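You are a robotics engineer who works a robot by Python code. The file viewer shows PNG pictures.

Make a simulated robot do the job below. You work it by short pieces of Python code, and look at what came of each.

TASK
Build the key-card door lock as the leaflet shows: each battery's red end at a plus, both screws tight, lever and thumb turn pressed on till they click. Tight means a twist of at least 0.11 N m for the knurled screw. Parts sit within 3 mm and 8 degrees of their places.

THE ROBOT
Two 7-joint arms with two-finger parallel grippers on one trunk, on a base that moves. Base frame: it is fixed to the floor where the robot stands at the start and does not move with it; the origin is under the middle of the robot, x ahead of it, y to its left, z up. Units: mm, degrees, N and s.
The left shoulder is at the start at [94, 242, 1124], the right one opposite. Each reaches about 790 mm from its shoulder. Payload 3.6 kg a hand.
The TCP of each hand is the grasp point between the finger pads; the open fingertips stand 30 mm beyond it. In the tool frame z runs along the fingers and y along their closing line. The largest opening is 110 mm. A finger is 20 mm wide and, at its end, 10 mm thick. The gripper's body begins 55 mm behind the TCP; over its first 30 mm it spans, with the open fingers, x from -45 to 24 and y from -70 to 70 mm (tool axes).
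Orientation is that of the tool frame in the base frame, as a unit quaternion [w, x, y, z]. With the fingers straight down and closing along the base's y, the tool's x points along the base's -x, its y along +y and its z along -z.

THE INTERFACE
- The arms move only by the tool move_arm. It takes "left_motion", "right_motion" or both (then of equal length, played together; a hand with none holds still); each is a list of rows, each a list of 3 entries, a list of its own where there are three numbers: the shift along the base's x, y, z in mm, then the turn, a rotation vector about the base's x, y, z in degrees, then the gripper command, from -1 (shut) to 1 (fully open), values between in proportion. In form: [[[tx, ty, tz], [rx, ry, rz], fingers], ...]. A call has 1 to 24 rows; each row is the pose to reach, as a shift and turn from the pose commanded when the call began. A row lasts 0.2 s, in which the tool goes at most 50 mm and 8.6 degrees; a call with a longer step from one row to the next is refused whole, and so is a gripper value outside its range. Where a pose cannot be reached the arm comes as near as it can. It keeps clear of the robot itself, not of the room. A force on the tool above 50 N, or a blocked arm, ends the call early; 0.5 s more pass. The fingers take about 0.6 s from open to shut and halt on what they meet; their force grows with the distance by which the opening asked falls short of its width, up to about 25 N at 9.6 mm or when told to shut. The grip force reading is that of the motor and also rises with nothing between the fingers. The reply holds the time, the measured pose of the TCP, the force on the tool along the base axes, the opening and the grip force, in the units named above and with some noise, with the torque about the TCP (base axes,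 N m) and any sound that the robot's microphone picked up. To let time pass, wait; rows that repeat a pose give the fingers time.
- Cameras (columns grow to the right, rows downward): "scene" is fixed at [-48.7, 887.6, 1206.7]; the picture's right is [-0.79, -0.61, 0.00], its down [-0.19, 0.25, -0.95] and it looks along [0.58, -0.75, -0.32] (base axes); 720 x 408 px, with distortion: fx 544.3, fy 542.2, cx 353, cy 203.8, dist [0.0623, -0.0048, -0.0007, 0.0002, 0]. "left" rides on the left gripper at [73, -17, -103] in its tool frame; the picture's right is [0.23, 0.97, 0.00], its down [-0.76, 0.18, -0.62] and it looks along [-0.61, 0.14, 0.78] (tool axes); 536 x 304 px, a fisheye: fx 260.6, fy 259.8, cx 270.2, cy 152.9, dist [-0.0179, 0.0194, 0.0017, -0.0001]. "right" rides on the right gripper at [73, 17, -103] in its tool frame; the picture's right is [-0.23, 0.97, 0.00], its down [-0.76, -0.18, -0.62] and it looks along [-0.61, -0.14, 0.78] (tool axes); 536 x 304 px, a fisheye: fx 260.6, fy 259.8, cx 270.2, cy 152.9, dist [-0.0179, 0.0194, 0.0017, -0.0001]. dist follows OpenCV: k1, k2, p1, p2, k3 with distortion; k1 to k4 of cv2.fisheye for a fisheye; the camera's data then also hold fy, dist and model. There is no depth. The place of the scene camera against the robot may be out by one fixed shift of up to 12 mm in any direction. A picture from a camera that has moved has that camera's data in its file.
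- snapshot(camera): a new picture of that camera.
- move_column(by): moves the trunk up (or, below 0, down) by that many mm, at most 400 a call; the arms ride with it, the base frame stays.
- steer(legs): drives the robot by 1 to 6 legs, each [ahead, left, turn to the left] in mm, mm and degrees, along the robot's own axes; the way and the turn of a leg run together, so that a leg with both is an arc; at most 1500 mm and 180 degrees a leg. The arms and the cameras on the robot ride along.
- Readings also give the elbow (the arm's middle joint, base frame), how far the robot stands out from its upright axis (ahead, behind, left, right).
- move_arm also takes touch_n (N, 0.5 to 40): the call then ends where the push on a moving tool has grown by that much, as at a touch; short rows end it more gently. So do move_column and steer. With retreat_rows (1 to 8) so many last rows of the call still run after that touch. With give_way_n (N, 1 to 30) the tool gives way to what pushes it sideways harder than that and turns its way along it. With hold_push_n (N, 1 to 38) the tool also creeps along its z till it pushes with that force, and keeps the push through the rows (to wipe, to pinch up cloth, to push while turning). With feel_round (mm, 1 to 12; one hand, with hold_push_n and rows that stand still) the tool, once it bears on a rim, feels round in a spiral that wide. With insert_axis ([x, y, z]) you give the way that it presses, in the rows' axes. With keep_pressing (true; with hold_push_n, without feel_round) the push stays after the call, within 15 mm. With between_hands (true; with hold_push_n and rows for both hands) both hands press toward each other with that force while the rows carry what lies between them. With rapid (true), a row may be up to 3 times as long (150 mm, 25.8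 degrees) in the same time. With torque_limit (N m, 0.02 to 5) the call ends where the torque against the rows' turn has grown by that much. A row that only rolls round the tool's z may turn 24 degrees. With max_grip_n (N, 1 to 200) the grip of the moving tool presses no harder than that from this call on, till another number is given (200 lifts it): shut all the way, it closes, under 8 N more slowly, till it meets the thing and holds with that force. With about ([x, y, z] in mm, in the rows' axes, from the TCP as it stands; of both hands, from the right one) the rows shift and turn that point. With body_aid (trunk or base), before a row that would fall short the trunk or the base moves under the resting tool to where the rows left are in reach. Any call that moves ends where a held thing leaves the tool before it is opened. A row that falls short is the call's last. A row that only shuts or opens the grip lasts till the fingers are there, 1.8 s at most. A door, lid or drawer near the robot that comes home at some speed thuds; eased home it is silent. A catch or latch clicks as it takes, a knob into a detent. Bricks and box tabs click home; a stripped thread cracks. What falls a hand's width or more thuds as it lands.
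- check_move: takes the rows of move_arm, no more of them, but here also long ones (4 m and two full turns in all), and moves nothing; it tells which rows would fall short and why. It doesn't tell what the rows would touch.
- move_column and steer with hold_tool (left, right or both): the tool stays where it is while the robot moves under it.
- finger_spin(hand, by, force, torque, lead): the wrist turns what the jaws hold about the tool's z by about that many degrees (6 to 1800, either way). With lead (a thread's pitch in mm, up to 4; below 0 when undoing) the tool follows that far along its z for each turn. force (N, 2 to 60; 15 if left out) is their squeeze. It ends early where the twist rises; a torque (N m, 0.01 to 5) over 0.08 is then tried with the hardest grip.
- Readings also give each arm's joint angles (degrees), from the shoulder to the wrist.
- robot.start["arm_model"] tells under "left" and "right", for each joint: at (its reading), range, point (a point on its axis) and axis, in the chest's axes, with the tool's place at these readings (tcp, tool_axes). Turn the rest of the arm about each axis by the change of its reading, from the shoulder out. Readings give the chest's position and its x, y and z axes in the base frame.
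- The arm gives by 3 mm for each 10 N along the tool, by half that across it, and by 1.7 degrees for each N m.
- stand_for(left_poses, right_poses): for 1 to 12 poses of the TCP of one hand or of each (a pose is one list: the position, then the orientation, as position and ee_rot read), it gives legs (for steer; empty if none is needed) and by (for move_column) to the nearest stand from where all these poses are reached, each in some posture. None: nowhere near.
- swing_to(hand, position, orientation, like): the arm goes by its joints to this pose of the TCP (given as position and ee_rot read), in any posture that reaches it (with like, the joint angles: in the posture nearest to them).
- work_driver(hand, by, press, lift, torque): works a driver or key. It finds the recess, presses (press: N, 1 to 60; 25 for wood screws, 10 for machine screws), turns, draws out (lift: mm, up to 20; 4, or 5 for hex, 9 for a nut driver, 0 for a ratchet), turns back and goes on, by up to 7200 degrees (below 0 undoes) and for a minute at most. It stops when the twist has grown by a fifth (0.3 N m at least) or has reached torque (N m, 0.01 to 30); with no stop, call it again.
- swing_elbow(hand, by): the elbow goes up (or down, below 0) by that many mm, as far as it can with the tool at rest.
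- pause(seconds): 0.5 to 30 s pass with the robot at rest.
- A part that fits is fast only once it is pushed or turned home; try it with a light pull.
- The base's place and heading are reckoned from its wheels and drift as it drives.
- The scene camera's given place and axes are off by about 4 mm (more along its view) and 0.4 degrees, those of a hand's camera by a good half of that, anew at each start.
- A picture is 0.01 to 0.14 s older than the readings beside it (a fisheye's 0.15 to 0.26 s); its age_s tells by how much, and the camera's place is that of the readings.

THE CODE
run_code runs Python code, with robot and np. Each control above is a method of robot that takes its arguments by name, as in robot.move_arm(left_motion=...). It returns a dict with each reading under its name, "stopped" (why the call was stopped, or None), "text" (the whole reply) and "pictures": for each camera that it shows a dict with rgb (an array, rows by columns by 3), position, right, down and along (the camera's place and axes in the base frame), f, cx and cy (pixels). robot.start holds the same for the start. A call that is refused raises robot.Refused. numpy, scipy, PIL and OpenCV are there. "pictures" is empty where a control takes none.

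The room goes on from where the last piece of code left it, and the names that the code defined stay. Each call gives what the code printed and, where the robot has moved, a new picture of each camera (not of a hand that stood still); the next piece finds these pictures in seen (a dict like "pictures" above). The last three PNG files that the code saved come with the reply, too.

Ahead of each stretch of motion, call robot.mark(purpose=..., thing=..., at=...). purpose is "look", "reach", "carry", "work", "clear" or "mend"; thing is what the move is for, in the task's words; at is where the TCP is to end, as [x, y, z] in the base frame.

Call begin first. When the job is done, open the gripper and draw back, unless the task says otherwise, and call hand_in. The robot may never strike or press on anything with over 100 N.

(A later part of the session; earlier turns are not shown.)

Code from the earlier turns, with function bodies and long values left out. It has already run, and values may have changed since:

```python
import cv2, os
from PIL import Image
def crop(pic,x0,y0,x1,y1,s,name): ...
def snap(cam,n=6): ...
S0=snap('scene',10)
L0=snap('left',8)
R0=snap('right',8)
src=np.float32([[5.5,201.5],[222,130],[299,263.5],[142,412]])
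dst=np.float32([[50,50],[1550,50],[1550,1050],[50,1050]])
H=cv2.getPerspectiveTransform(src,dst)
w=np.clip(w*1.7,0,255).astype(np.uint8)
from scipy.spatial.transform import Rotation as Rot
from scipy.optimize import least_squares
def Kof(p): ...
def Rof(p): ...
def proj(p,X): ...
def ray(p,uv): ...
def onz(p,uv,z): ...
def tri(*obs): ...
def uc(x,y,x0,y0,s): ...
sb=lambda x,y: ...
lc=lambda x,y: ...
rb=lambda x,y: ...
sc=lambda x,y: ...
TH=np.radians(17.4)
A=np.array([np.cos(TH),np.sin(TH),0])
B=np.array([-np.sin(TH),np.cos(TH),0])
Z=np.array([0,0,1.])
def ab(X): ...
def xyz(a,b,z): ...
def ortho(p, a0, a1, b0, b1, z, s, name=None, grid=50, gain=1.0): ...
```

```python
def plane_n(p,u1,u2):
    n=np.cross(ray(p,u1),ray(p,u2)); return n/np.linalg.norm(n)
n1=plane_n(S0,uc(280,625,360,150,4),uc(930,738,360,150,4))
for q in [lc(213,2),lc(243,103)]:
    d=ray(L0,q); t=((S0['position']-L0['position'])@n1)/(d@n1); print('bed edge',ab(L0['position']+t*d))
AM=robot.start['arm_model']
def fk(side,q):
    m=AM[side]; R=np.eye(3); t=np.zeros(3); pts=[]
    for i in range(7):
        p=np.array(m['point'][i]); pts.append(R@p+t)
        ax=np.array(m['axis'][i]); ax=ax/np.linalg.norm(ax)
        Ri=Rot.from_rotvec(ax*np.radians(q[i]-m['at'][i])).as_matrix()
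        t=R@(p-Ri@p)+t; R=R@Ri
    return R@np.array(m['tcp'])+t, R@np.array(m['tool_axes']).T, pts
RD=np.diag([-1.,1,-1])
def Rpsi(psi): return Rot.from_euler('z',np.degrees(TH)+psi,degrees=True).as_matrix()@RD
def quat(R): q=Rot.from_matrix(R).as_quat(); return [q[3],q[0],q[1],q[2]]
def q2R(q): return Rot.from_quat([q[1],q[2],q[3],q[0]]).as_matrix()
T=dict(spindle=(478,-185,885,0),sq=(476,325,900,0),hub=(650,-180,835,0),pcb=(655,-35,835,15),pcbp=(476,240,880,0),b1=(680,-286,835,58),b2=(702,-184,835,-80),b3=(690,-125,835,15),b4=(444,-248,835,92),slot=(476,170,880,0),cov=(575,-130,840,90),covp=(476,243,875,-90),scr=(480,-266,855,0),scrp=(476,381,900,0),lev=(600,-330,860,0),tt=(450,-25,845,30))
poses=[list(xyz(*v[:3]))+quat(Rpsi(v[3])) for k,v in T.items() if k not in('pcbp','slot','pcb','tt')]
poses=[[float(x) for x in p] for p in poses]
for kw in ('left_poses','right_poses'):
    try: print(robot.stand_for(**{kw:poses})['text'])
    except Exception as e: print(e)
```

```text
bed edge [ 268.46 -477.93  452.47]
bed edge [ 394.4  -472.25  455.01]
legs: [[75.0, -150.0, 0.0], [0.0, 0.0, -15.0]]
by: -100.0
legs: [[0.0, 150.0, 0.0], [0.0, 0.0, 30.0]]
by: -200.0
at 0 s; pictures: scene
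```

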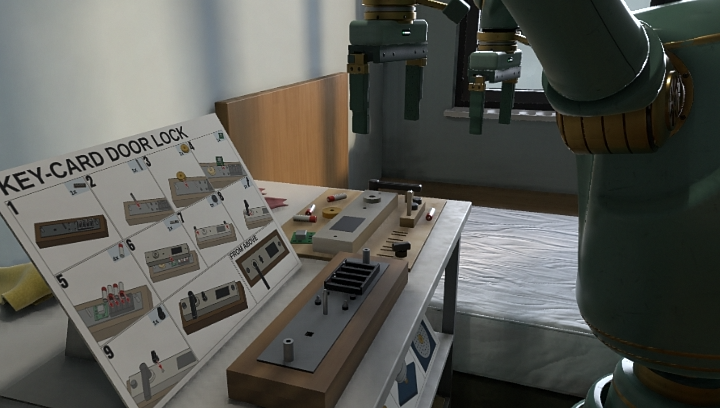

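```python
def equiv(stand,X,R):
    a,b,h=stand; H=np.degrees(TH)+h
    Rz=Rot.from_euler('z',-H,degrees=True).as_matrix()
    return Rz@(X-xyz(a,b,0)),Rz@R
p0=np.array(robot.start['left_position']); Rl0=q2R(robot.start['left_ee_rot'])
def test(stand,seq):
    rows=[]
    for k in seq:
        v=T[k]; X,R=equiv(stand,xyz(*v[:3]),Rpsi(v[3]))
        rows.append([list(map(float,X-p0)),[0,0,float(v[3]-stand[2])],1])
    try: return robot.check_move(left_motion=rows)['text']
    except Exception as e: return str(e)
T['covm']=(575,-130,840,-90);T['covpm']=(476,243,875,90);T['scrp2']=(476,104,900,0)
for st in [(0,-145,-40),(20,-160,-30),(40,-150,-25)]:
    print(st)
    for seq in (['spindle','sq','hub','sq','pcb','pcbp'],['b1','slot','b2','slot','b3','slot','b4','slot'],['cov','covp'],['covm','covpm'],['scr','scrp','scrp2','lev','sq','tt']):
        print('  ',seq,test(st,seq))
```

```text
(0, -145, -40)
   ['spindle', 'sq', 'hub', 'sq', 'pcb', 'pcbp'] every row is in reach
   ['b1', 'slot', 'b2', 'slot', 'b3', 'slot', 'b4', 'slot'] left hand would fall short: row 7, 8 (row 7: joint 7 at its end (1 is at the shoulder); short by 165.0 mm and 36.0 degrees; another posture of the arm reaches the last pose; with body_aid the robot looks for a place from which the rows are in reach)
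   ['cov', 'covp'] every row is in reach
   ['covm', 'covpm'] every row is in reach
   ['scr', 'scrp', 'scrp2', 'lev', 'sq', 'tt'] left hand would fall short: row 6 (row 6: joint 4 at its end (1 is at the shoulder); short by 31.0 mm and 3.0 degrees; the last pose is in reach with the trunk moved by 50.0 mm; with body_aid the robot looks for a place from which the rows are in reach)
(20, -160, -30)
   ['spindle', 'sq', 'hub', 'sq', 'pcb', 'pcbp'] every row is in reach
   ['b1', 'slot', 'b2', 'slot', 'b3', 'slot', 'b4', 'slot'] left hand would fall short: row 1, 2, 7, 8 (row 1: joint 1, 2 at its end (1 is at the shoulder); short by 65.0 mm and 14.0 degrees; another posture of the arm reaches the last pose; with body_aid the robot looks for a place from which the rows are in reach)
   ['cov', 'covp'] every row is in reach
   ['covm', 'covpm'] every row is in reach
   ['scr', 'scrp', 'scrp2', 'lev', 'sq', 'tt'] left hand would fall short: row 1, 4, 5 (row 1: joint 1, 2 at its end (1 is at the shoulder); short by 6.0 mm and 1.0 degrees; another posture of the arm reaches the last pose; with body_aid the robot looks for a place from which the rows are in reach)
(40, -150, -25)
   ['spindle', 'sq', 'hub', 'sq', 'pcb', 'pcbp'] every row is in reach
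   ['b1', 'slot', 'b2', 'slot', 'b3', 'slot', 'b4', 'slot'] left hand would fall short: row 1, 2, 3, 7, 8 (row 1: joint 1, 2 at its end (1 is at the shoulder); short by 115.0 mm and 23.0 degrees; another posture of the arm reaches the last pose; with body_aid the robot looks for a place from which the rows are in reach)
   ['cov', 'covp'] left hand would fall short: row 1 (row 1: joint 2, 7 at its end (1 is at the shoulder); short by 28.0 mm and 11.0 degrees; another posture of the arm reaches the last pose; with body_aid the robot looks for a place from which the rows are in reach)
   ['covm', 'covpm'] every row is in reach
   ['scr', 'scrp', 'scrp2', 'lev', 'sq', 'tt'] left hand would fall short: row 1, 2, 4, 5, 6 (row 1: joint 1, 2 at its end (1 is at the shoulder); short by 66.0 mm and 5.0 degrees; another posture of the arm reaches the last pose; with body_aid the robot looks for a place from which the rows are in reach)
at 0 s; pictures: scene
```

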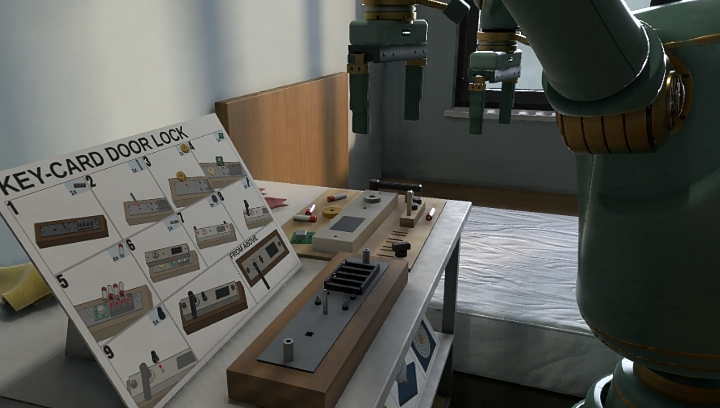

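```python
T['b2p']=(702,-184,835,100);T['b4m']=(444,-248,835,-88);T['b3m']=(690,-125,835,-165)
def test2(stand,seq,up=950):
    rows=[];names=[]
    def add(v,n):
        X,R=equiv(stand,xyz(*v[:3]),Rpsi(v[3])); rows.append([list(map(float,X-p0)),[0,0,float(v[3]-stand[2])],1]); names.append(n)
    for k in seq:
        v=T[k]; add((v[0],v[1],up,v[3]),k+'^'); add(v,k); add((v[0],v[1],up,v[3]),k+'^')
    try: return robot.check_move(left_motion=rows)['text'][:150]
    except Exception as e: return str(e)
for st in [(-20,-145,-40),(-30,-130,-45),(-30,-110,-50),(-40,-90,-55),(-25,-160,-45)]:
    h=np.radians(st[2]); print(st,'shoulder',st[0]+94*np.cos(h)-242*np.sin(h),st[1]+94*np.sin(h)+242*np.cos(h))
    for seq in (['spindle','sq','hub','sq'],['pcb','pcbp','b1','slot'],['b2p','slot'],['b3','slot','b4m','slot'],['cov','covp'],['covm','covpm'],['scr','scrp','scrp2'],['lev','sq','tt']):
        r=test2(st,seq)
        if 'every' not in r: print('  ',seq,r)
```

```text
(-20, -145, -40) shoulder 207.56277919732642 -20.039280075742
   ['pcb', 'pcbp', 'b1', 'slot'] left hand would fall short: row 8 (row 8: joint 1, 2 at its end (1 is at the shoulder); short by 19.0 mm and 0.0 degrees; another posture of the arm r
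(-30, -130, -45) shoulder 207.58787847867995 -25.348196384390945
(-30, -110, -50) shoulder 215.8047905453274 -26.45357610904142
   ['cov', 'covp'] left hand would fall short: row 4, 5, 6 (row 4: joint 2, 6 at its end (1 is at the shoulder); short by 18.0 mm and 9.0 degrees; another posture of the
   ['lev', 'sq', 'tt'] left hand would fall short: row 7, 8, 9 (row 7: joint 4 at its end (1 is at the shoulder); short by 44.0 mm and 4.0 degrees; the last pose is in reach
(-40, -90, -55) shoulder 212.15097973493437 -28.194794566212067
   ['b2p', 'slot'] left hand would fall short: row 4, 5, 6 (row 4: joint 2 at its end (1 is at the shoulder); short by 21.0 mm and 5.0 degrees; another posture of the ar
   ['cov', 'covp'] left hand would fall short: row 4, 5, 6 (row 4: joint 2, 6 at its end (1 is at the shoulder); short by 62.0 mm and 29.0 degrees; another posture of th
   ['lev', 'sq', 'tt'] left hand would fall short: row 7, 8, 9 (row 7: joint 4 at its end (1 is at the shoulder); short by 23.0 mm and 2.0 degrees; the last pose is in reach
(-25, -160, -45) shoulder 212.58787847867995 -55.348196384390945
   ['lev', 'sq', 'tt'] left hand would fall short: row 7, 8, 9 (row 7: joint 4 at its end (1 is at the shoulder); short by 12.0 mm and 1.0 degrees; the last pose is in reach
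at 0 s; pictures: scene
```

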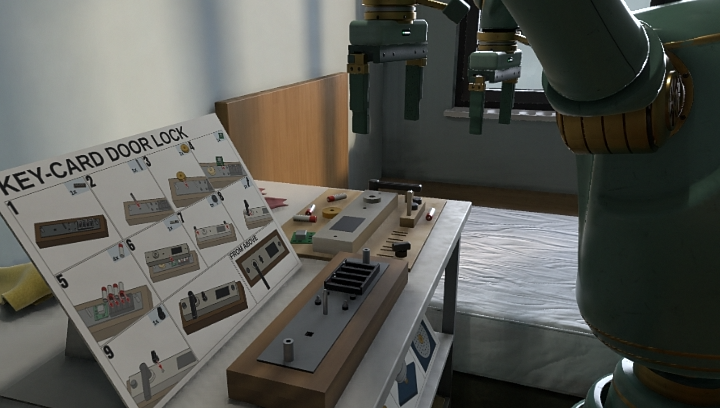

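```python
def mark(p,t,a): robot.mark(purpose=p,thing=t,at=[round(float(x),1) for x in a])
mark('reach','spindle',xyz(420,-182,1108))
r=robot.steer(legs=[[41,-132,-27.8]])
print(r['text'])
LAST=r
```

```text
clock: 2.1
left_position: [456.2, -46.6, 1110.2]
left_ee_rot: [0.0, 0.237, 0.972, 0.0]
left_contact_force: [-0.5, 0.5, 0.7]
left_moment: [0.05, -0.01, -0.03]
left_grip_width: 110.0
left_grasp_force: 0.1
left_joint angles: [3.1, 125.5, 32.6, 127.4, 161.4, -101.1, 79.7]
left_elbow: [366.8, 229.1, 1311.0]
right_position: [305.7, -318.7, 1058.1]
right_ee_rot: [-0.001, 0.238, 0.971, 0.0]
right_contact_force: [0.3, 0.2, -0.5]
right_moment: [0.01, 0.01, -0.02]
right_grip_width: 109.8
right_grasp_force: 0.0
right_joint angles: [115.5, 17.6, -78.0, 119.0, -111.7, 120.4, -117.1]
right_elbow: [213.8, -588.7, 1203.0]
trunk travel left (down, up): [-241.0, 522.0]
robot x, y, heading: [8.8, -137.3, -27.5]
stands out: [458.0, 321.0, 563.0, 372.0]
chest position: [74.5, -169.9, 1128.1]
chest axes: [[0.8678, -0.4522, -0.2062], [0.4622, 0.8868, 0.0005], [0.1826, -0.0958, 0.9785]]
at 2 s; pictures: scene, right, left
```

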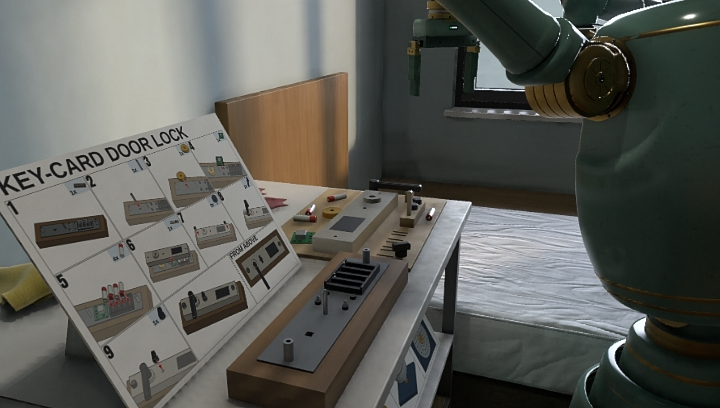

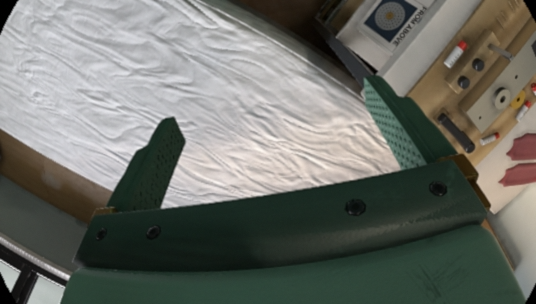

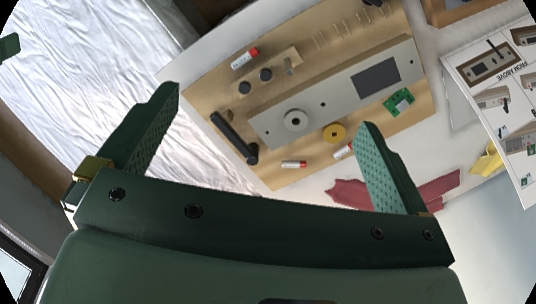

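```python
L1=snap('left',8); R1=snap('right',6); S1=snap('scene',6)
L1['tcp']=np.array(LAST['left_position']); L1['R']=q2R(LAST['left_ee_rot'])
ortho(L1,400,760,-400,60,808,3,'a.png')
crop(L1,180,0,440,200,6,'b.png')
print(L1['position'])
```

```text
[ 385.9  -28.9 1213.3]
at 2 s; pictures: a.png, b.png
```

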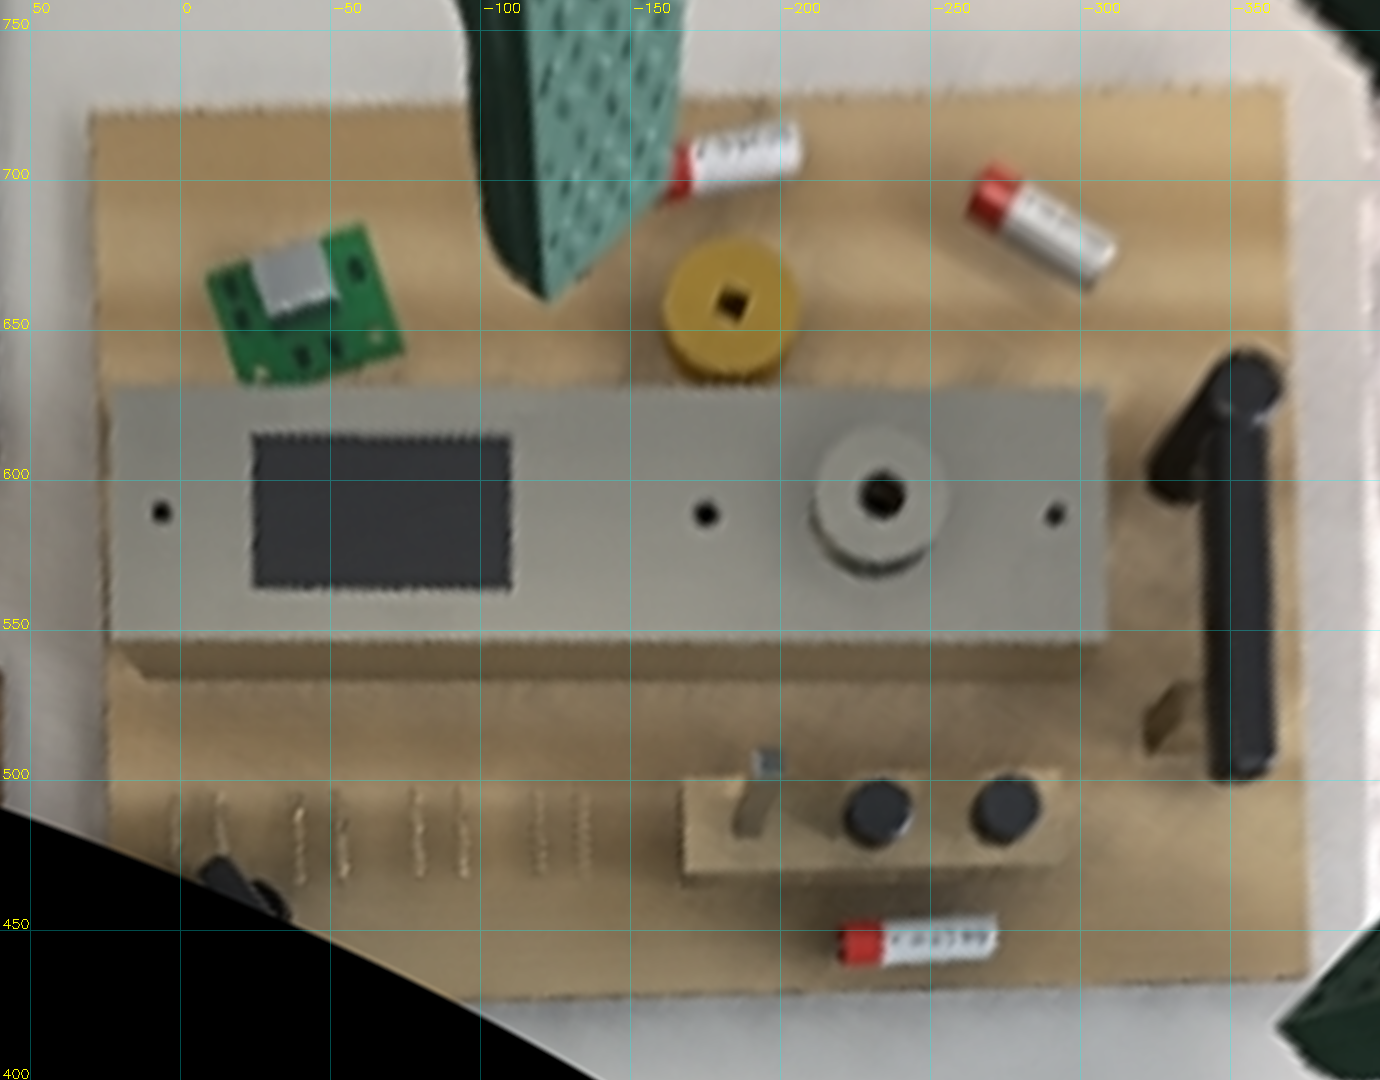

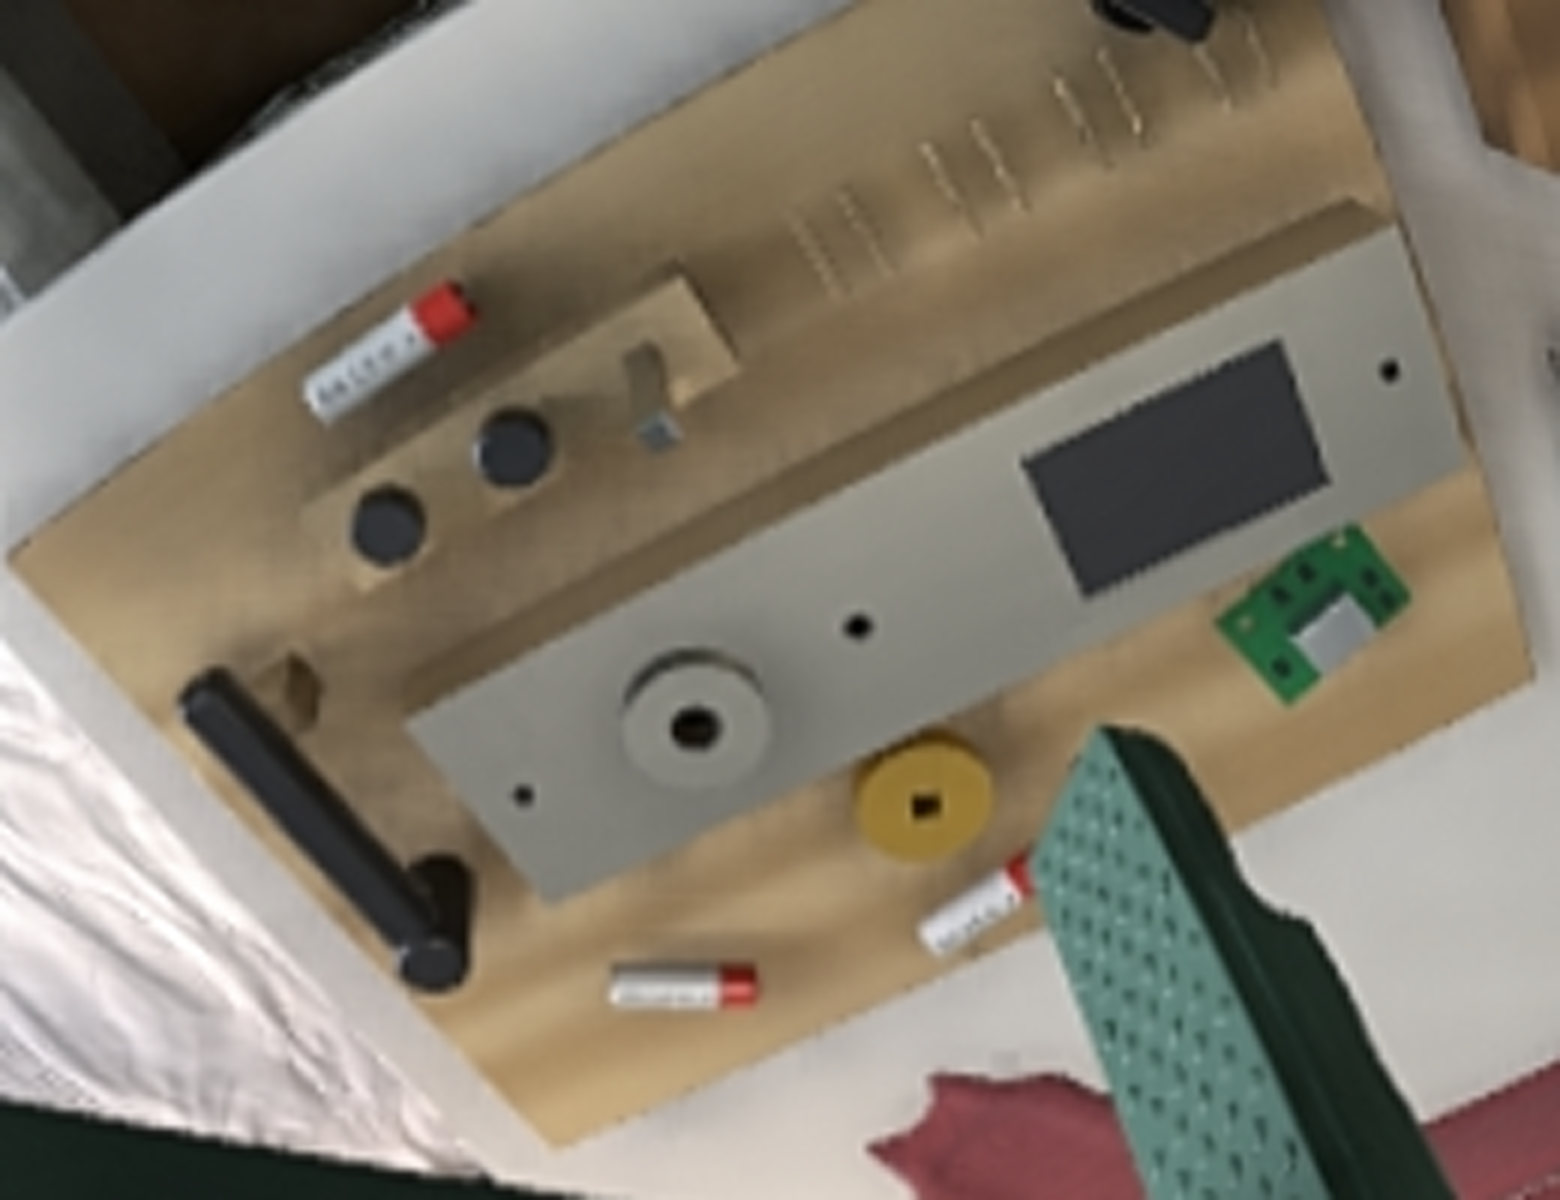

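```python
c1=lambda x,y:uc(x,y,180,0,6)
print(ab(tri((L1,c1(658,432)),(L0,lc(222,307)),(R0,rb(572,634)),(S0,sc(1173,233)))[0]))
# camera mount as given (tool frame)
Rt0=q2R(robot.start['left_ee_rot'])
MC=Rof(L0)@Rt0   # rows: cam axes in tool frame
print(MC, Rof(L1)@L1['R'])
MP=np.array([73.,-17,-103])
def pose_of(p):
    R=Rof(p).T@MC; return p['position']-R@MP,R
def now():
    return pose_of(robot.snapshot(camera='left')['pictures']['left'])
def psi_of(R): return np.degrees(np.arctan2(-R[1,0],-R[0,0])-TH)
def g(w): return float(np.clip(w/55.-1,-1,1))
LOG=[]
GR=[110.]
def show(r):
    print('stop:',r['stopped'],'| ab',ab(r['left_position']),'psi %.1f'%psi_of(q2R(r['left_ee_rot'])),'F',ab(r['left_contact_force']),'M',ab(r['left_moment']),'w',r['left_grip_width'],'gf',r['left_grasp_force'],'q',r['left_joint angles'],'t',r['clock'])
    for k in r:
        if k not in robot.start: print('   ',k,':',r[k])
def plan(wps,v=40.,w=7.5,grip=None,gwin=(0,0.8),blend=25.,start=None,nmin=2):
    # wps: (a,b,z,psi) or (a,b,z,R); flowing path with rounded corners
    p,R=start if start is not None else now()
    Ps=[p]+[xyz(*q[:3]) for q in wps]
    ps0=psi_of(R); RV=[np.zeros(3)]
    for q in wps:
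        Rq=q[3] if isinstance(q[3],np.ndarray) else Rpsi(q[3])
        rv=Rot.from_matrix(Rq@R.T).as_rotvec(degrees=True)
        if not isinstance(q[3],np.ndarray) and abs(q[3]-ps0)>150 and abs(q[3]-ps0)<300 and np.sign(rv[2])!=np.sign(q[3]-ps0):
            n=np.linalg.norm(rv); rv=rv*(n-360)/n
        RV.append(rv)
    Q=np.c_[np.array(Ps)-p,np.array(RV)]
    cost=lambda D:np.maximum(np.linalg.norm(D[:,:3],axis=1)/v,np.linalg.norm(D[:,3:],axis=1)/w)
    pts=[Q[0]]
    for i in range(1,len(Q)-1):
        l0=np.linalg.norm(Q[i,:3]-Q[i-1,:3])+1e-6; l1=np.linalg.norm(Q[i+1,:3]-Q[i,:3])+1e-6
        u=Q[i]+(Q[i-1]-Q[i])*min(.5,blend/l0); x=Q[i]+(Q[i+1]-Q[i])*min(.5,blend/l1)
        for t in np.linspace(0,1,12): pts.append((1-t)**2*u+2*t*(1-t)*Q[i]+t*t*x)
    pts.append(Q[-1]); pts=np.array(pts)
    s=np.r_[0,np.cumsum(cost(np.diff(pts,axis=0))+1e-9)]
    n=nmin
    while True:
        wts=np.ones(n); wts[0]*=.5; wts[-1]*=.35
        if n>3: wts[-2]*=.75
        if wts.sum()>=s[-1] : break
        n+=1
    ss=np.cumsum(wts)/wts.sum()*s[-1]
    rows=[]
    g1=GR[0] if grip is None else grip
    for i,x in enumerate(ss):
        q=[float(np.interp(x,s,pts[:,k])) for k in range(6)]
        gw=g1 if (i+1)/n>gwin[0] else GR[0]
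        rows.append([q[:3],q[3:],g(gw)])
    return rows,g1
def run(rows,g1=None,**kw):
    global LAST
    r=robot.move_arm(left_motion=rows,**kw); LAST=r
    GR[0]=(rows[-1][2]+1)*55
    LOG.append({k:v for k,v in r.items() if k!='pictures'}); 
    if 'left' in r['pictures']: LOG[-1]['cam']={k:v for k,v in r['pictures']['left'].items() if k!='rgb'}
    show(r); return r
def go(wps,v=40.,w=7.5,grip=None,gwin=(0,1),blend=25.,nmin=2,**kw):
    rows,g1=plan(wps,v,w,grip,gwin,blend,nmin=nmin)
    assert len(rows)<=24,len(rows)
    c=robot.check_move(left_motion=rows)['text']
    if 'every row' not in c: print('NOT MOVED:',c); raise RuntimeError('reach')
    return run(rows,**kw)
V={}
def look(name,n=6):
    p=snap('left',n); p['tcp'],p['R']=pose_of(p); V[name]=p
    print(name,'tcp ab',ab(p['tcp']),'psi %.2f'%psi_of(p['R']),'z-axis',ab(p['R'][:,2])*57.3); return p
V['L1']=L1; L1['tcp'],L1['R']=pose_of(L1); print(L1['tcp'])
mark('reach','spindle',xyz(478,-185,940))
r=go([(478,-185,940,1.3)],grip=40)
p=look('sp1'); crop(p,130,0,400,200,6,'a.png')
```

```text
[ 479.36 -185.85  874.59]
[[ 0.23  0.97  0.  ]
 [-0.76  0.18 -0.63]
 [-0.61  0.14  0.78]] [[ 0.23  0.97 -0.  ]
 [-0.76  0.18 -0.62]
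 [-0.61  0.14  0.78]]
[ 458.17  -47.31 1110.03]
stop: None | ab [ 478.17 -182.96  941.9 ] psi 1.4 F [-0.13  0.25 -0.1 ] M [-0.04 -0.02  0.  ] w 40.1 gf 0.1 q [-17.5, 124.7, 17.4, 128.8, 124.3, -69.9, 114.4] t 4.7
    left joints allow a turn about the tool's z of : [300.0, -80.0]
sp1 tcp ab [ 477.72 -183.1   940.66] psi 1.32 z-axis [ -0.04   0.01 -57.3 ]
at 5 s; pictures: scene, left, a.png
```

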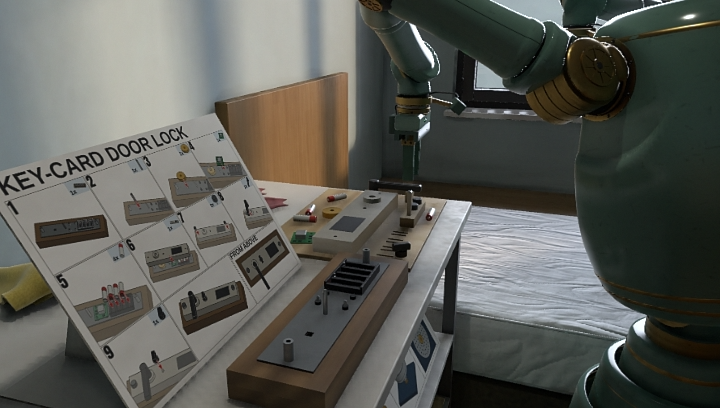

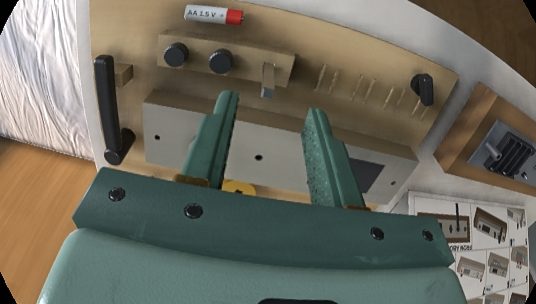

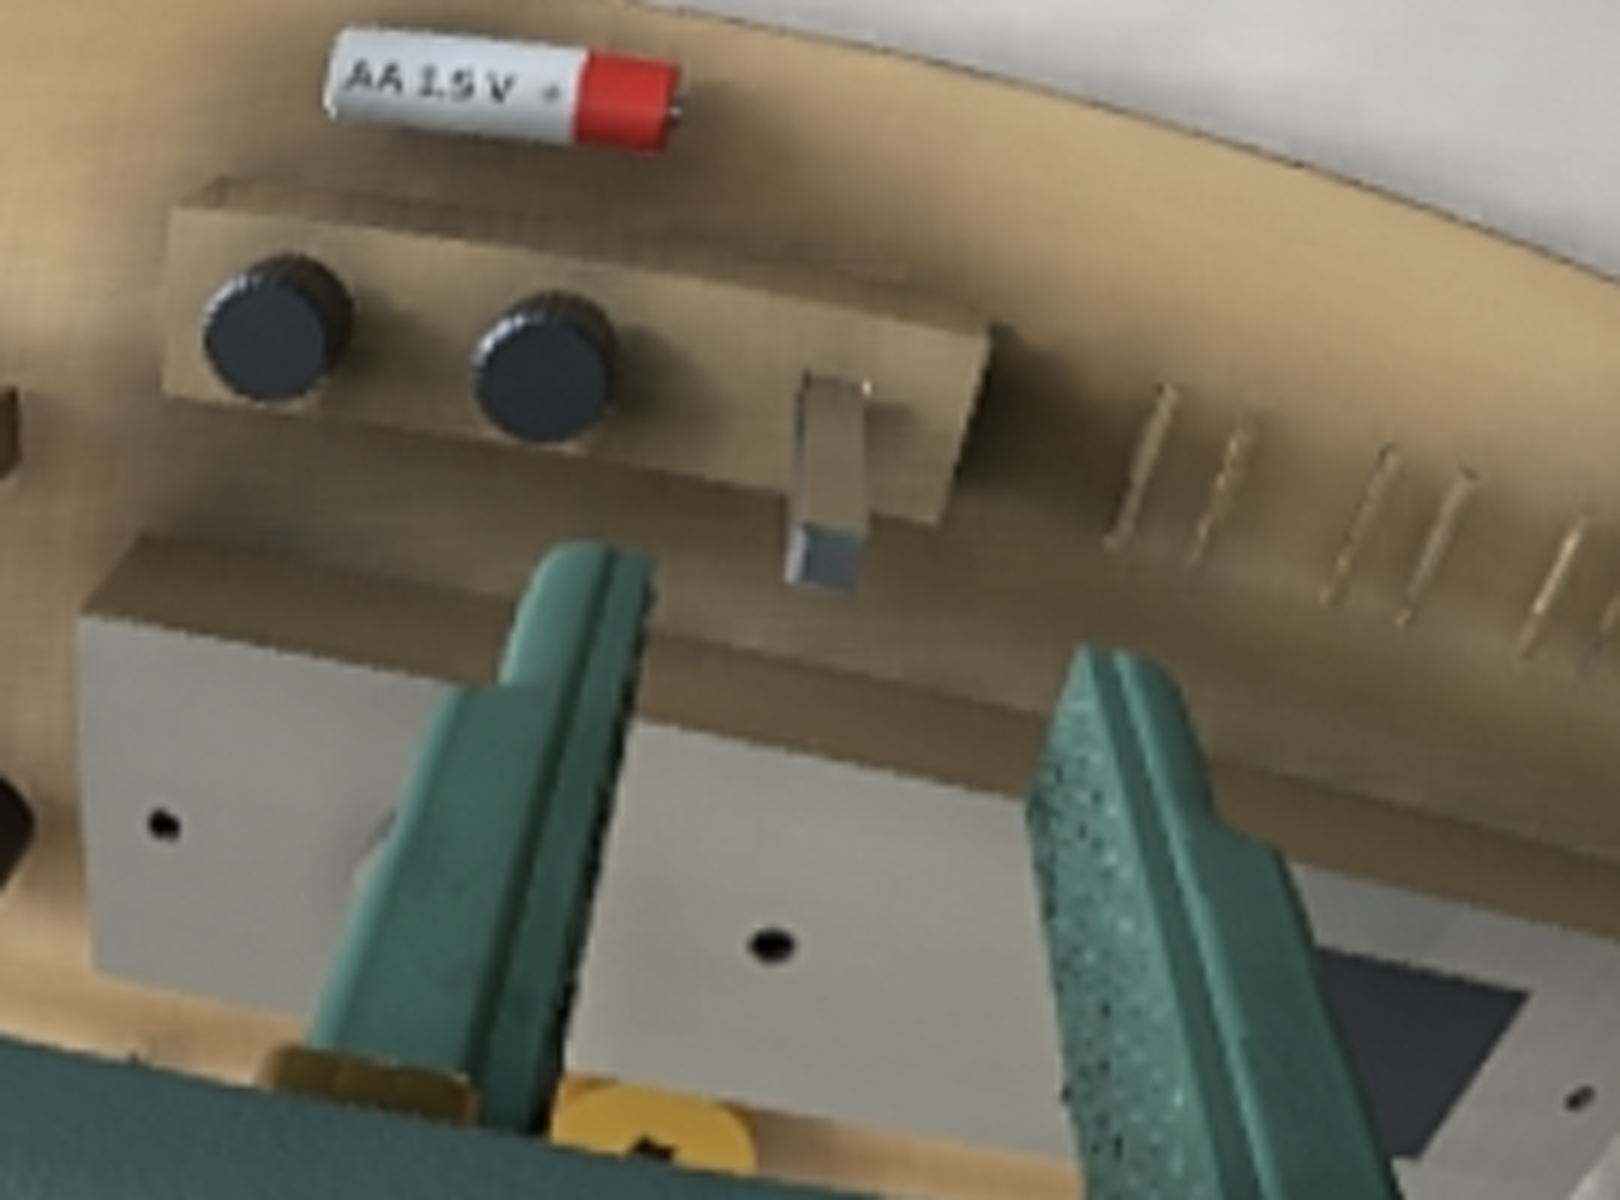

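```python
def blob(p,uv,r=5,dark=True):
    im=p['rgb'].astype(float).mean(2); u,v=uv
    for it in range(3):
        x0=int(round(u));y0=int(round(v))
        ys,xs=np.mgrid[y0-r:y0+r+1,x0-r:x0+r+1]; w=im[np.clip(ys,0,im.shape[0]-1),np.clip(xs,0,im.shape[1]-1)]
        if not dark: w=-w
        d=np.hypot(xs-u,ys-v); bg=np.median(w[(d>r-1.2)&(d<=r+.3)]); lo=w[d<=r].min()
        m=np.clip((bg-w)/(bg-lo),0.25,.75)-.25; m[d>r]=0
        u=(m*xs).sum()/m.sum(); v=(m*ys).sum()/m.sum()
    return (u,v)
V['L0']=L0; L0['tcp'],L0['R']=pose_of(L0); V['S']=S0
OBS={}
def ob(view,name,uv,b=0,dark=True):
    if b: uv=blob(V[view],uv,b,dark)
    OBS[(view,name)]=np.array(uv,float)
c2=lambda x,y:uc(x,y,130,0,6)
ob('sp1','H3',c2(163,824),6);ob('sp1','H2',c2(772,945),7);ob('sp1','H1',c2(1579,1098),5)
ob('sp1','s1',c2(542,378));ob('sp1','s2',c2(265,343));ob('sp1','sp',c2(827,557))
ob('sp1','cNR',c2(80,612));ob('sp1','cFR',c2(95,968));ob('sp1','rNL',c2(1531,992));ob('sp1','hNL',c2(989,338));ob('sp1','hFL',c2(938,524))
ob('L1','H3',c1(523,795),4);ob('L1','H2',c1(857,626),5);ob('L1','H1',c1(1389,371),4);ob('L1','rose',c1(695,727),7)
ob('L1','s1',c1(513,452));ob('L1','s2',c1(387,529));ob('L1','sp',c1(659,432))
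ob('L1','cNR',c1(405,723));ob('L1','cFR',c1(553,906));ob('L1','rNL',c1(1282,339));ob('L1','hNL',c1(683,277));ob('L1','hFL',c1(739,369))
ob('L1','rFL',c1(1331,481));ob('L1','rNR',c1(1021,463));ob('L1','rFR',c1(1088,599))
ob('L0','H3',lc(221,411),3);ob('L0','H1',lc(548,370),4);ob('L0','H2',lc(327,396),3);ob('L0','rose',lc(265,411),5)
ob('L0','s1',lc(220,288));ob('L0','s2',lc(181,299));ob('L0','sp',lc(221,309));ob('L0','cNR',lc(187,370))
ob('L0','postL',lc(1239,203));ob('L0','postR',lc(686,217));ob('L0','sq',lc(1125,183))
ob('S','H1',sc(499,642),4);ob('S','H2',sc(762,386),4);ob('S','H3',sc(897,256));ob('S','rose',sc(830,283));ob('S','sp',sc(1173,233))
ob('S','rNL',sc(657,607));ob('S','rFL',sc(441,581));ob('S','rNR',sc(772,478));ob('S','rFR',sc(573,459));ob('S','cNR',sc(1060,256))
ob('S','hNL',sc(1205,487));ob('S','hFL',sc(1081,476))
ob('S','postL',sb(342,905));ob('S','postR',sb(731,447));ob('S','sq',sb(446,870),7)
# finger pad corners in the tool frame: (x, y, z=30), x unknown
FING=[(-20.05,c2(655,558)),(20.05,c2(1079,646))]
CAL=dict(x=np.zeros(17))
def camfix(name,x):
    p=V[name] if isinstance(name,str) else name
    q=dict(p)
    if p['model']=='fisheye':
        R=p['R']; t=p['tcp']
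        if name=='L0' if isinstance(name,str) else False:
            Rz=Rot.from_euler('z',x[8],degrees=True).as_matrix(); R=Rz@R; t=Rz@t+np.r_[x[6:8],0]
        M=MC@Rot.from_rotvec(x[3:6],degrees=True).as_matrix().T@R.T
        q['position']=t+R@(MP+x[:3])
    else:
        M=Rof(p)@Rot.from_rotvec(x[12:15],degrees=True).as_matrix().T; q['position']=p['position']+x[9:12]
    q['right'],q['down'],q['along']=M
    return q
def C(name): return camfix(name,CAL['x'])
def toolcam(p,x=None):
    q=dict(V[p] if isinstance(p,str) else p); q['R']=np.eye(3); q['tcp']=np.zeros(3); return camfix(q,CAL['x'] if x is None else x)
PT={}
def bundle(verbose=True,usef=True,thr=0.9):
    names=sorted({n for v,n in OBS if sum(1 for vv,nn in OBS if nn==n)>1})
    views=sorted({v for v,n in OBS if n in names})
    X0=np.array([tri(*[(C(v),uv) for (v,nn),uv in OBS.items() if nn==n])[0] for n in names])
    sig=np.array([1.5]*3+[.2]*3+[3,3,.4]+[7]*3+[.35]*3+[1.5,.7])
    idx={v:[(names.index(n),uv) for (vv,n),uv in OBS.items() if vv==v and n in names] for v in views}
    nv=len(views)
    def res(z,det=False):
        x=z[:17];dv=z[17:17+3*nv].reshape(-1,3);X=z[17+3*nv:].reshape(-1,3);out=[x/sig,dv.ravel()/0.25];D={}
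        for k,v in enumerate(views):
            c=camfix(v,x); c['position']=c['position']+dv[k]
            e=proj(c,X[[i for i,_ in idx[v]]])-np.array([u for _,u in idx[v]]); out.append(e.ravel()/.4); D[v]=e
        if usef:
            e=proj(toolcam('L1',x),[[8.5+x[15],y,30+x[16]] for y,_ in FING])-np.array([u for _,u in FING]); out.append(e.ravel()/.5); D['f']=e
        return D if det else np.concatenate(out)
    s=least_squares(res,np.r_[CAL['x'],np.zeros(3*nv),X0.ravel()],loss='soft_l1',f_scale=2.)
    CAL['x']=s.x[:17]; X=s.x[17+3*nv:].reshape(-1,3)
    sd=np.sqrt(np.diag(np.linalg.pinv(s.jac.T@s.jac)))
    for n,x in zip(names,X): PT[n]=x
    if verbose:
        print('mount',s.x[:6],'sd',sd[:6],'\nodo',s.x[6:9],'scene',s.x[9:15],'fing',s.x[15:17])
        D=res(s.x,True)
        for v in views: print(v,'rms %.2f'%np.sqrt((D[v]**2).mean()),[(names[i],np.round(e,1).tolist()) for (i,_),e in zip(idx[v],D[v]) if np.abs(e).max()>thr])
        if usef: print('f',D['f'].ravel())
    return names
for uf in (False,True):
    for n in bundle(usef=uf): print(n,ab(PT[n]))
```

```text
mount [ 2.9   0.79  0.34  0.07 -0.11 -0.15] sd [1.04 1.   1.5  0.13 0.15 0.18] 
odo [ 1.08 -0.72 -0.39] scene [ 5.46 -7.07  8.49  0.32 -0.12 -0.13] fing [0. 0.]
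L0 rms 0.25 []
L1 rms 0.28 []
S rms 0.22 [('H1', [-0.2, -0.9])]
sp1 rms 0.22 []
H1 [570.24  -2.53 837.04]
H2 [ 570.24 -170.48  838.59]
H3 [ 570.95 -278.21  838.14]
cFR [ 611.93 -294.57  834.98]
cNR [ 532.63 -293.78  836.98]
hFL [ 491.91 -163.78  828.71]
hNL [ 462.21 -164.69  828.51]
postL [475.79 375.02 868.65]
postR [475.24 100.57 868.66]
rFL [593.69 -30.19 838.73]
rFR [ 594.26 -109.27  838.71]
rNL [546.1  -30.76 838.88]
rNR [ 547.24 -110.59  839.2 ]
rose [ 570.78 -222.83  847.92]
s1 [ 479.98 -224.5   836.26]
s2 [ 481.04 -264.5   838.17]
sp [ 477.16 -183.86  881.7 ]
sq [475.77 319.54 844.66]
mount [ 2.57 -0.58  2.83 -0.05 -0.18 -0.14] sd [0.96 0.44 1.37 0.12 0.12 0.17] 
odo [ 1.36 -1.11 -0.4 ] scene [ 6.15 -8.17  7.74  0.4  -0.11 -0.14] fing [ 2.76 -0.4 ]
L0 rms 0.25 []
L1 rms 0.27 []
S rms 0.23 [('H1', [-0.2, -1.0])]
sp1 rms 0.22 []
f [ 0.32  0.05 -0.76 -0.05]
H1 [570.64  -3.54 835.16]
H2 [ 570.64 -171.47  836.36]
H3 [ 571.35 -279.19  835.71]
cFR [ 612.76 -295.76  832.14]
cNR [ 533.02 -294.74  834.49]
hFL [ 492.32 -164.73  826.44]
hNL [ 462.62 -165.65  826.21]
postL [476.52 373.59 866.78]
postR [475.78  99.23 866.6 ]
rFL [594.08 -31.09 836.7 ]
rFR [ 594.67 -110.21  836.56]
rNL [546.55 -31.71 836.84]
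rNR [ 547.6  -111.52  837.01]
rose [ 571.17 -223.86  845.56]
s1 [ 480.42 -225.47  833.74]
s2 [ 481.5  -265.52  835.49]
sp [ 477.53 -184.91  879.33]
sq [476.48 318.14 842.73]
at 5 s; pictures: none, as the robot has not moved
```

```python
def grip(w,n=1,**kw):
    return run([[[0,0,0],[0,0,0],g(w)]]*n,**kw)
def go_grip(wps,wd=0,v=25.,blend=15.,**kw):
    rows,g1=plan(wps,v=v,blend=blend)
    rows.append([rows[-1][0],rows[-1][1],g(wd)])
    c=robot.check_move(left_motion=rows)['text']
    if 'every row' not in c: print('NOT MOVED:',c); raise RuntimeError('reach')
    return run(rows,**kw)
mark('reach','spindle',xyz(477.7,-184.9,883))
r=go_grip([(477.7,-184.9,883,1.4)])
p=look('sp2'); crop(p,130,0,400,200,6,'a.png')
```

```text
stop: None | ab [ 478.19 -185.9   881.5 ] psi 1.4 F [-1.03 -0.62 -0.4 ] M [-0.02 -0.    0.01] w 7.3 gf 25.0 q [-30.1, 125.5, 18.9, 127.5, 111.9, -61.6, 117.3] t 6.6
    left joints allow a turn about the tool's z of : [300.0, -70.0]
sp2 tcp ab [ 477.59 -186.16  881.69] psi 1.31 z-axis [  0.02   0.21 -57.3 ]
at 7 s; pictures: scene, left, a.png
```

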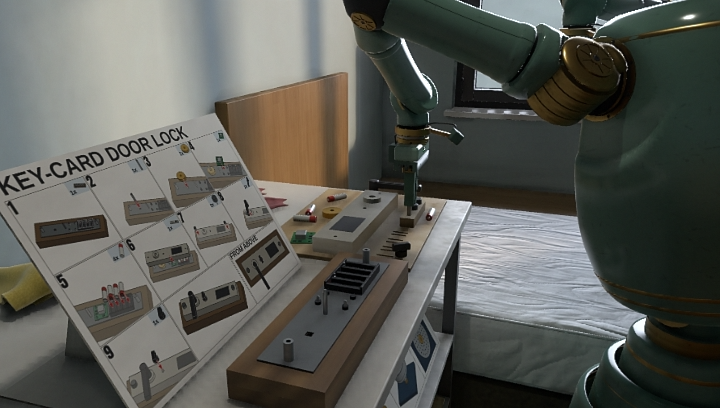

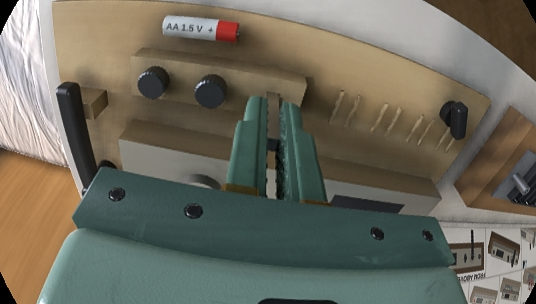

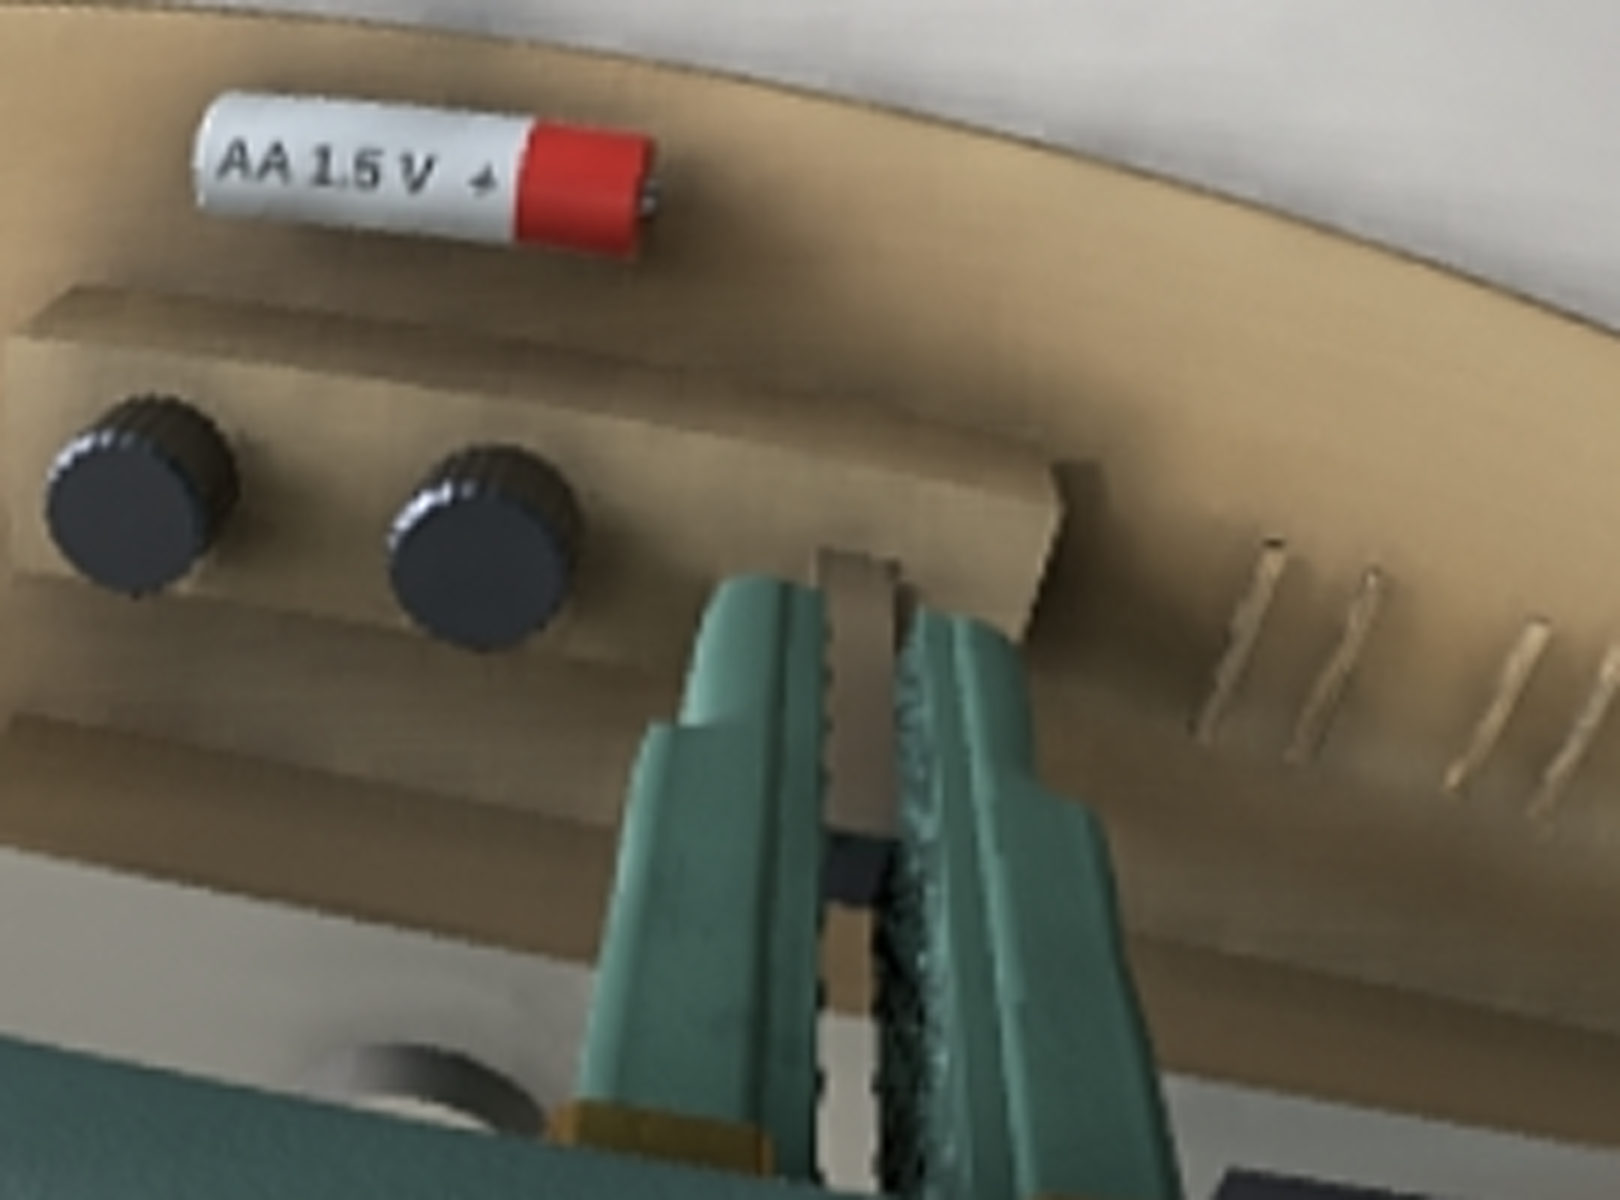

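```python
ob('sp2','s1',c2(480,568));ob('sp2','s2',c2(126,513));ob('sp2','hNL',c2(1062,510))
print(ab(now()[0]))
mark('carry','spindle',xyz(476,319,965))
r=go([(477.6,-186,990,1.3),(476,319,990,0),(476,319,965,0)],blend=50)
p=look('sq1'); crop(p,0,0,536,220,3,'a.png')
ortho(C('sq1'),400,560,40,430,842,4,'b.png')
```

```text
[ 477.59 -186.16  881.69]
stop: None | ab [476.45 321.53 965.2 ] psi 0.1 F [ 0.1  -0.35  0.3 ] M [-0.01 -0.02  0.  ] w 7.3 gf 25.4 q [84.0, 144.2, -87.4, 96.9, 132.9, -96.1, 25.9] t 10.5
    left joints allow a turn about the tool's z of : [240.0, -180.0]
sq1 tcp ab [477.44 321.08 966.12] psi 0.08 z-axis [  0.14  -0.21 -57.3 ]
at 10 s; pictures: scene, left, a.png, b.png
```

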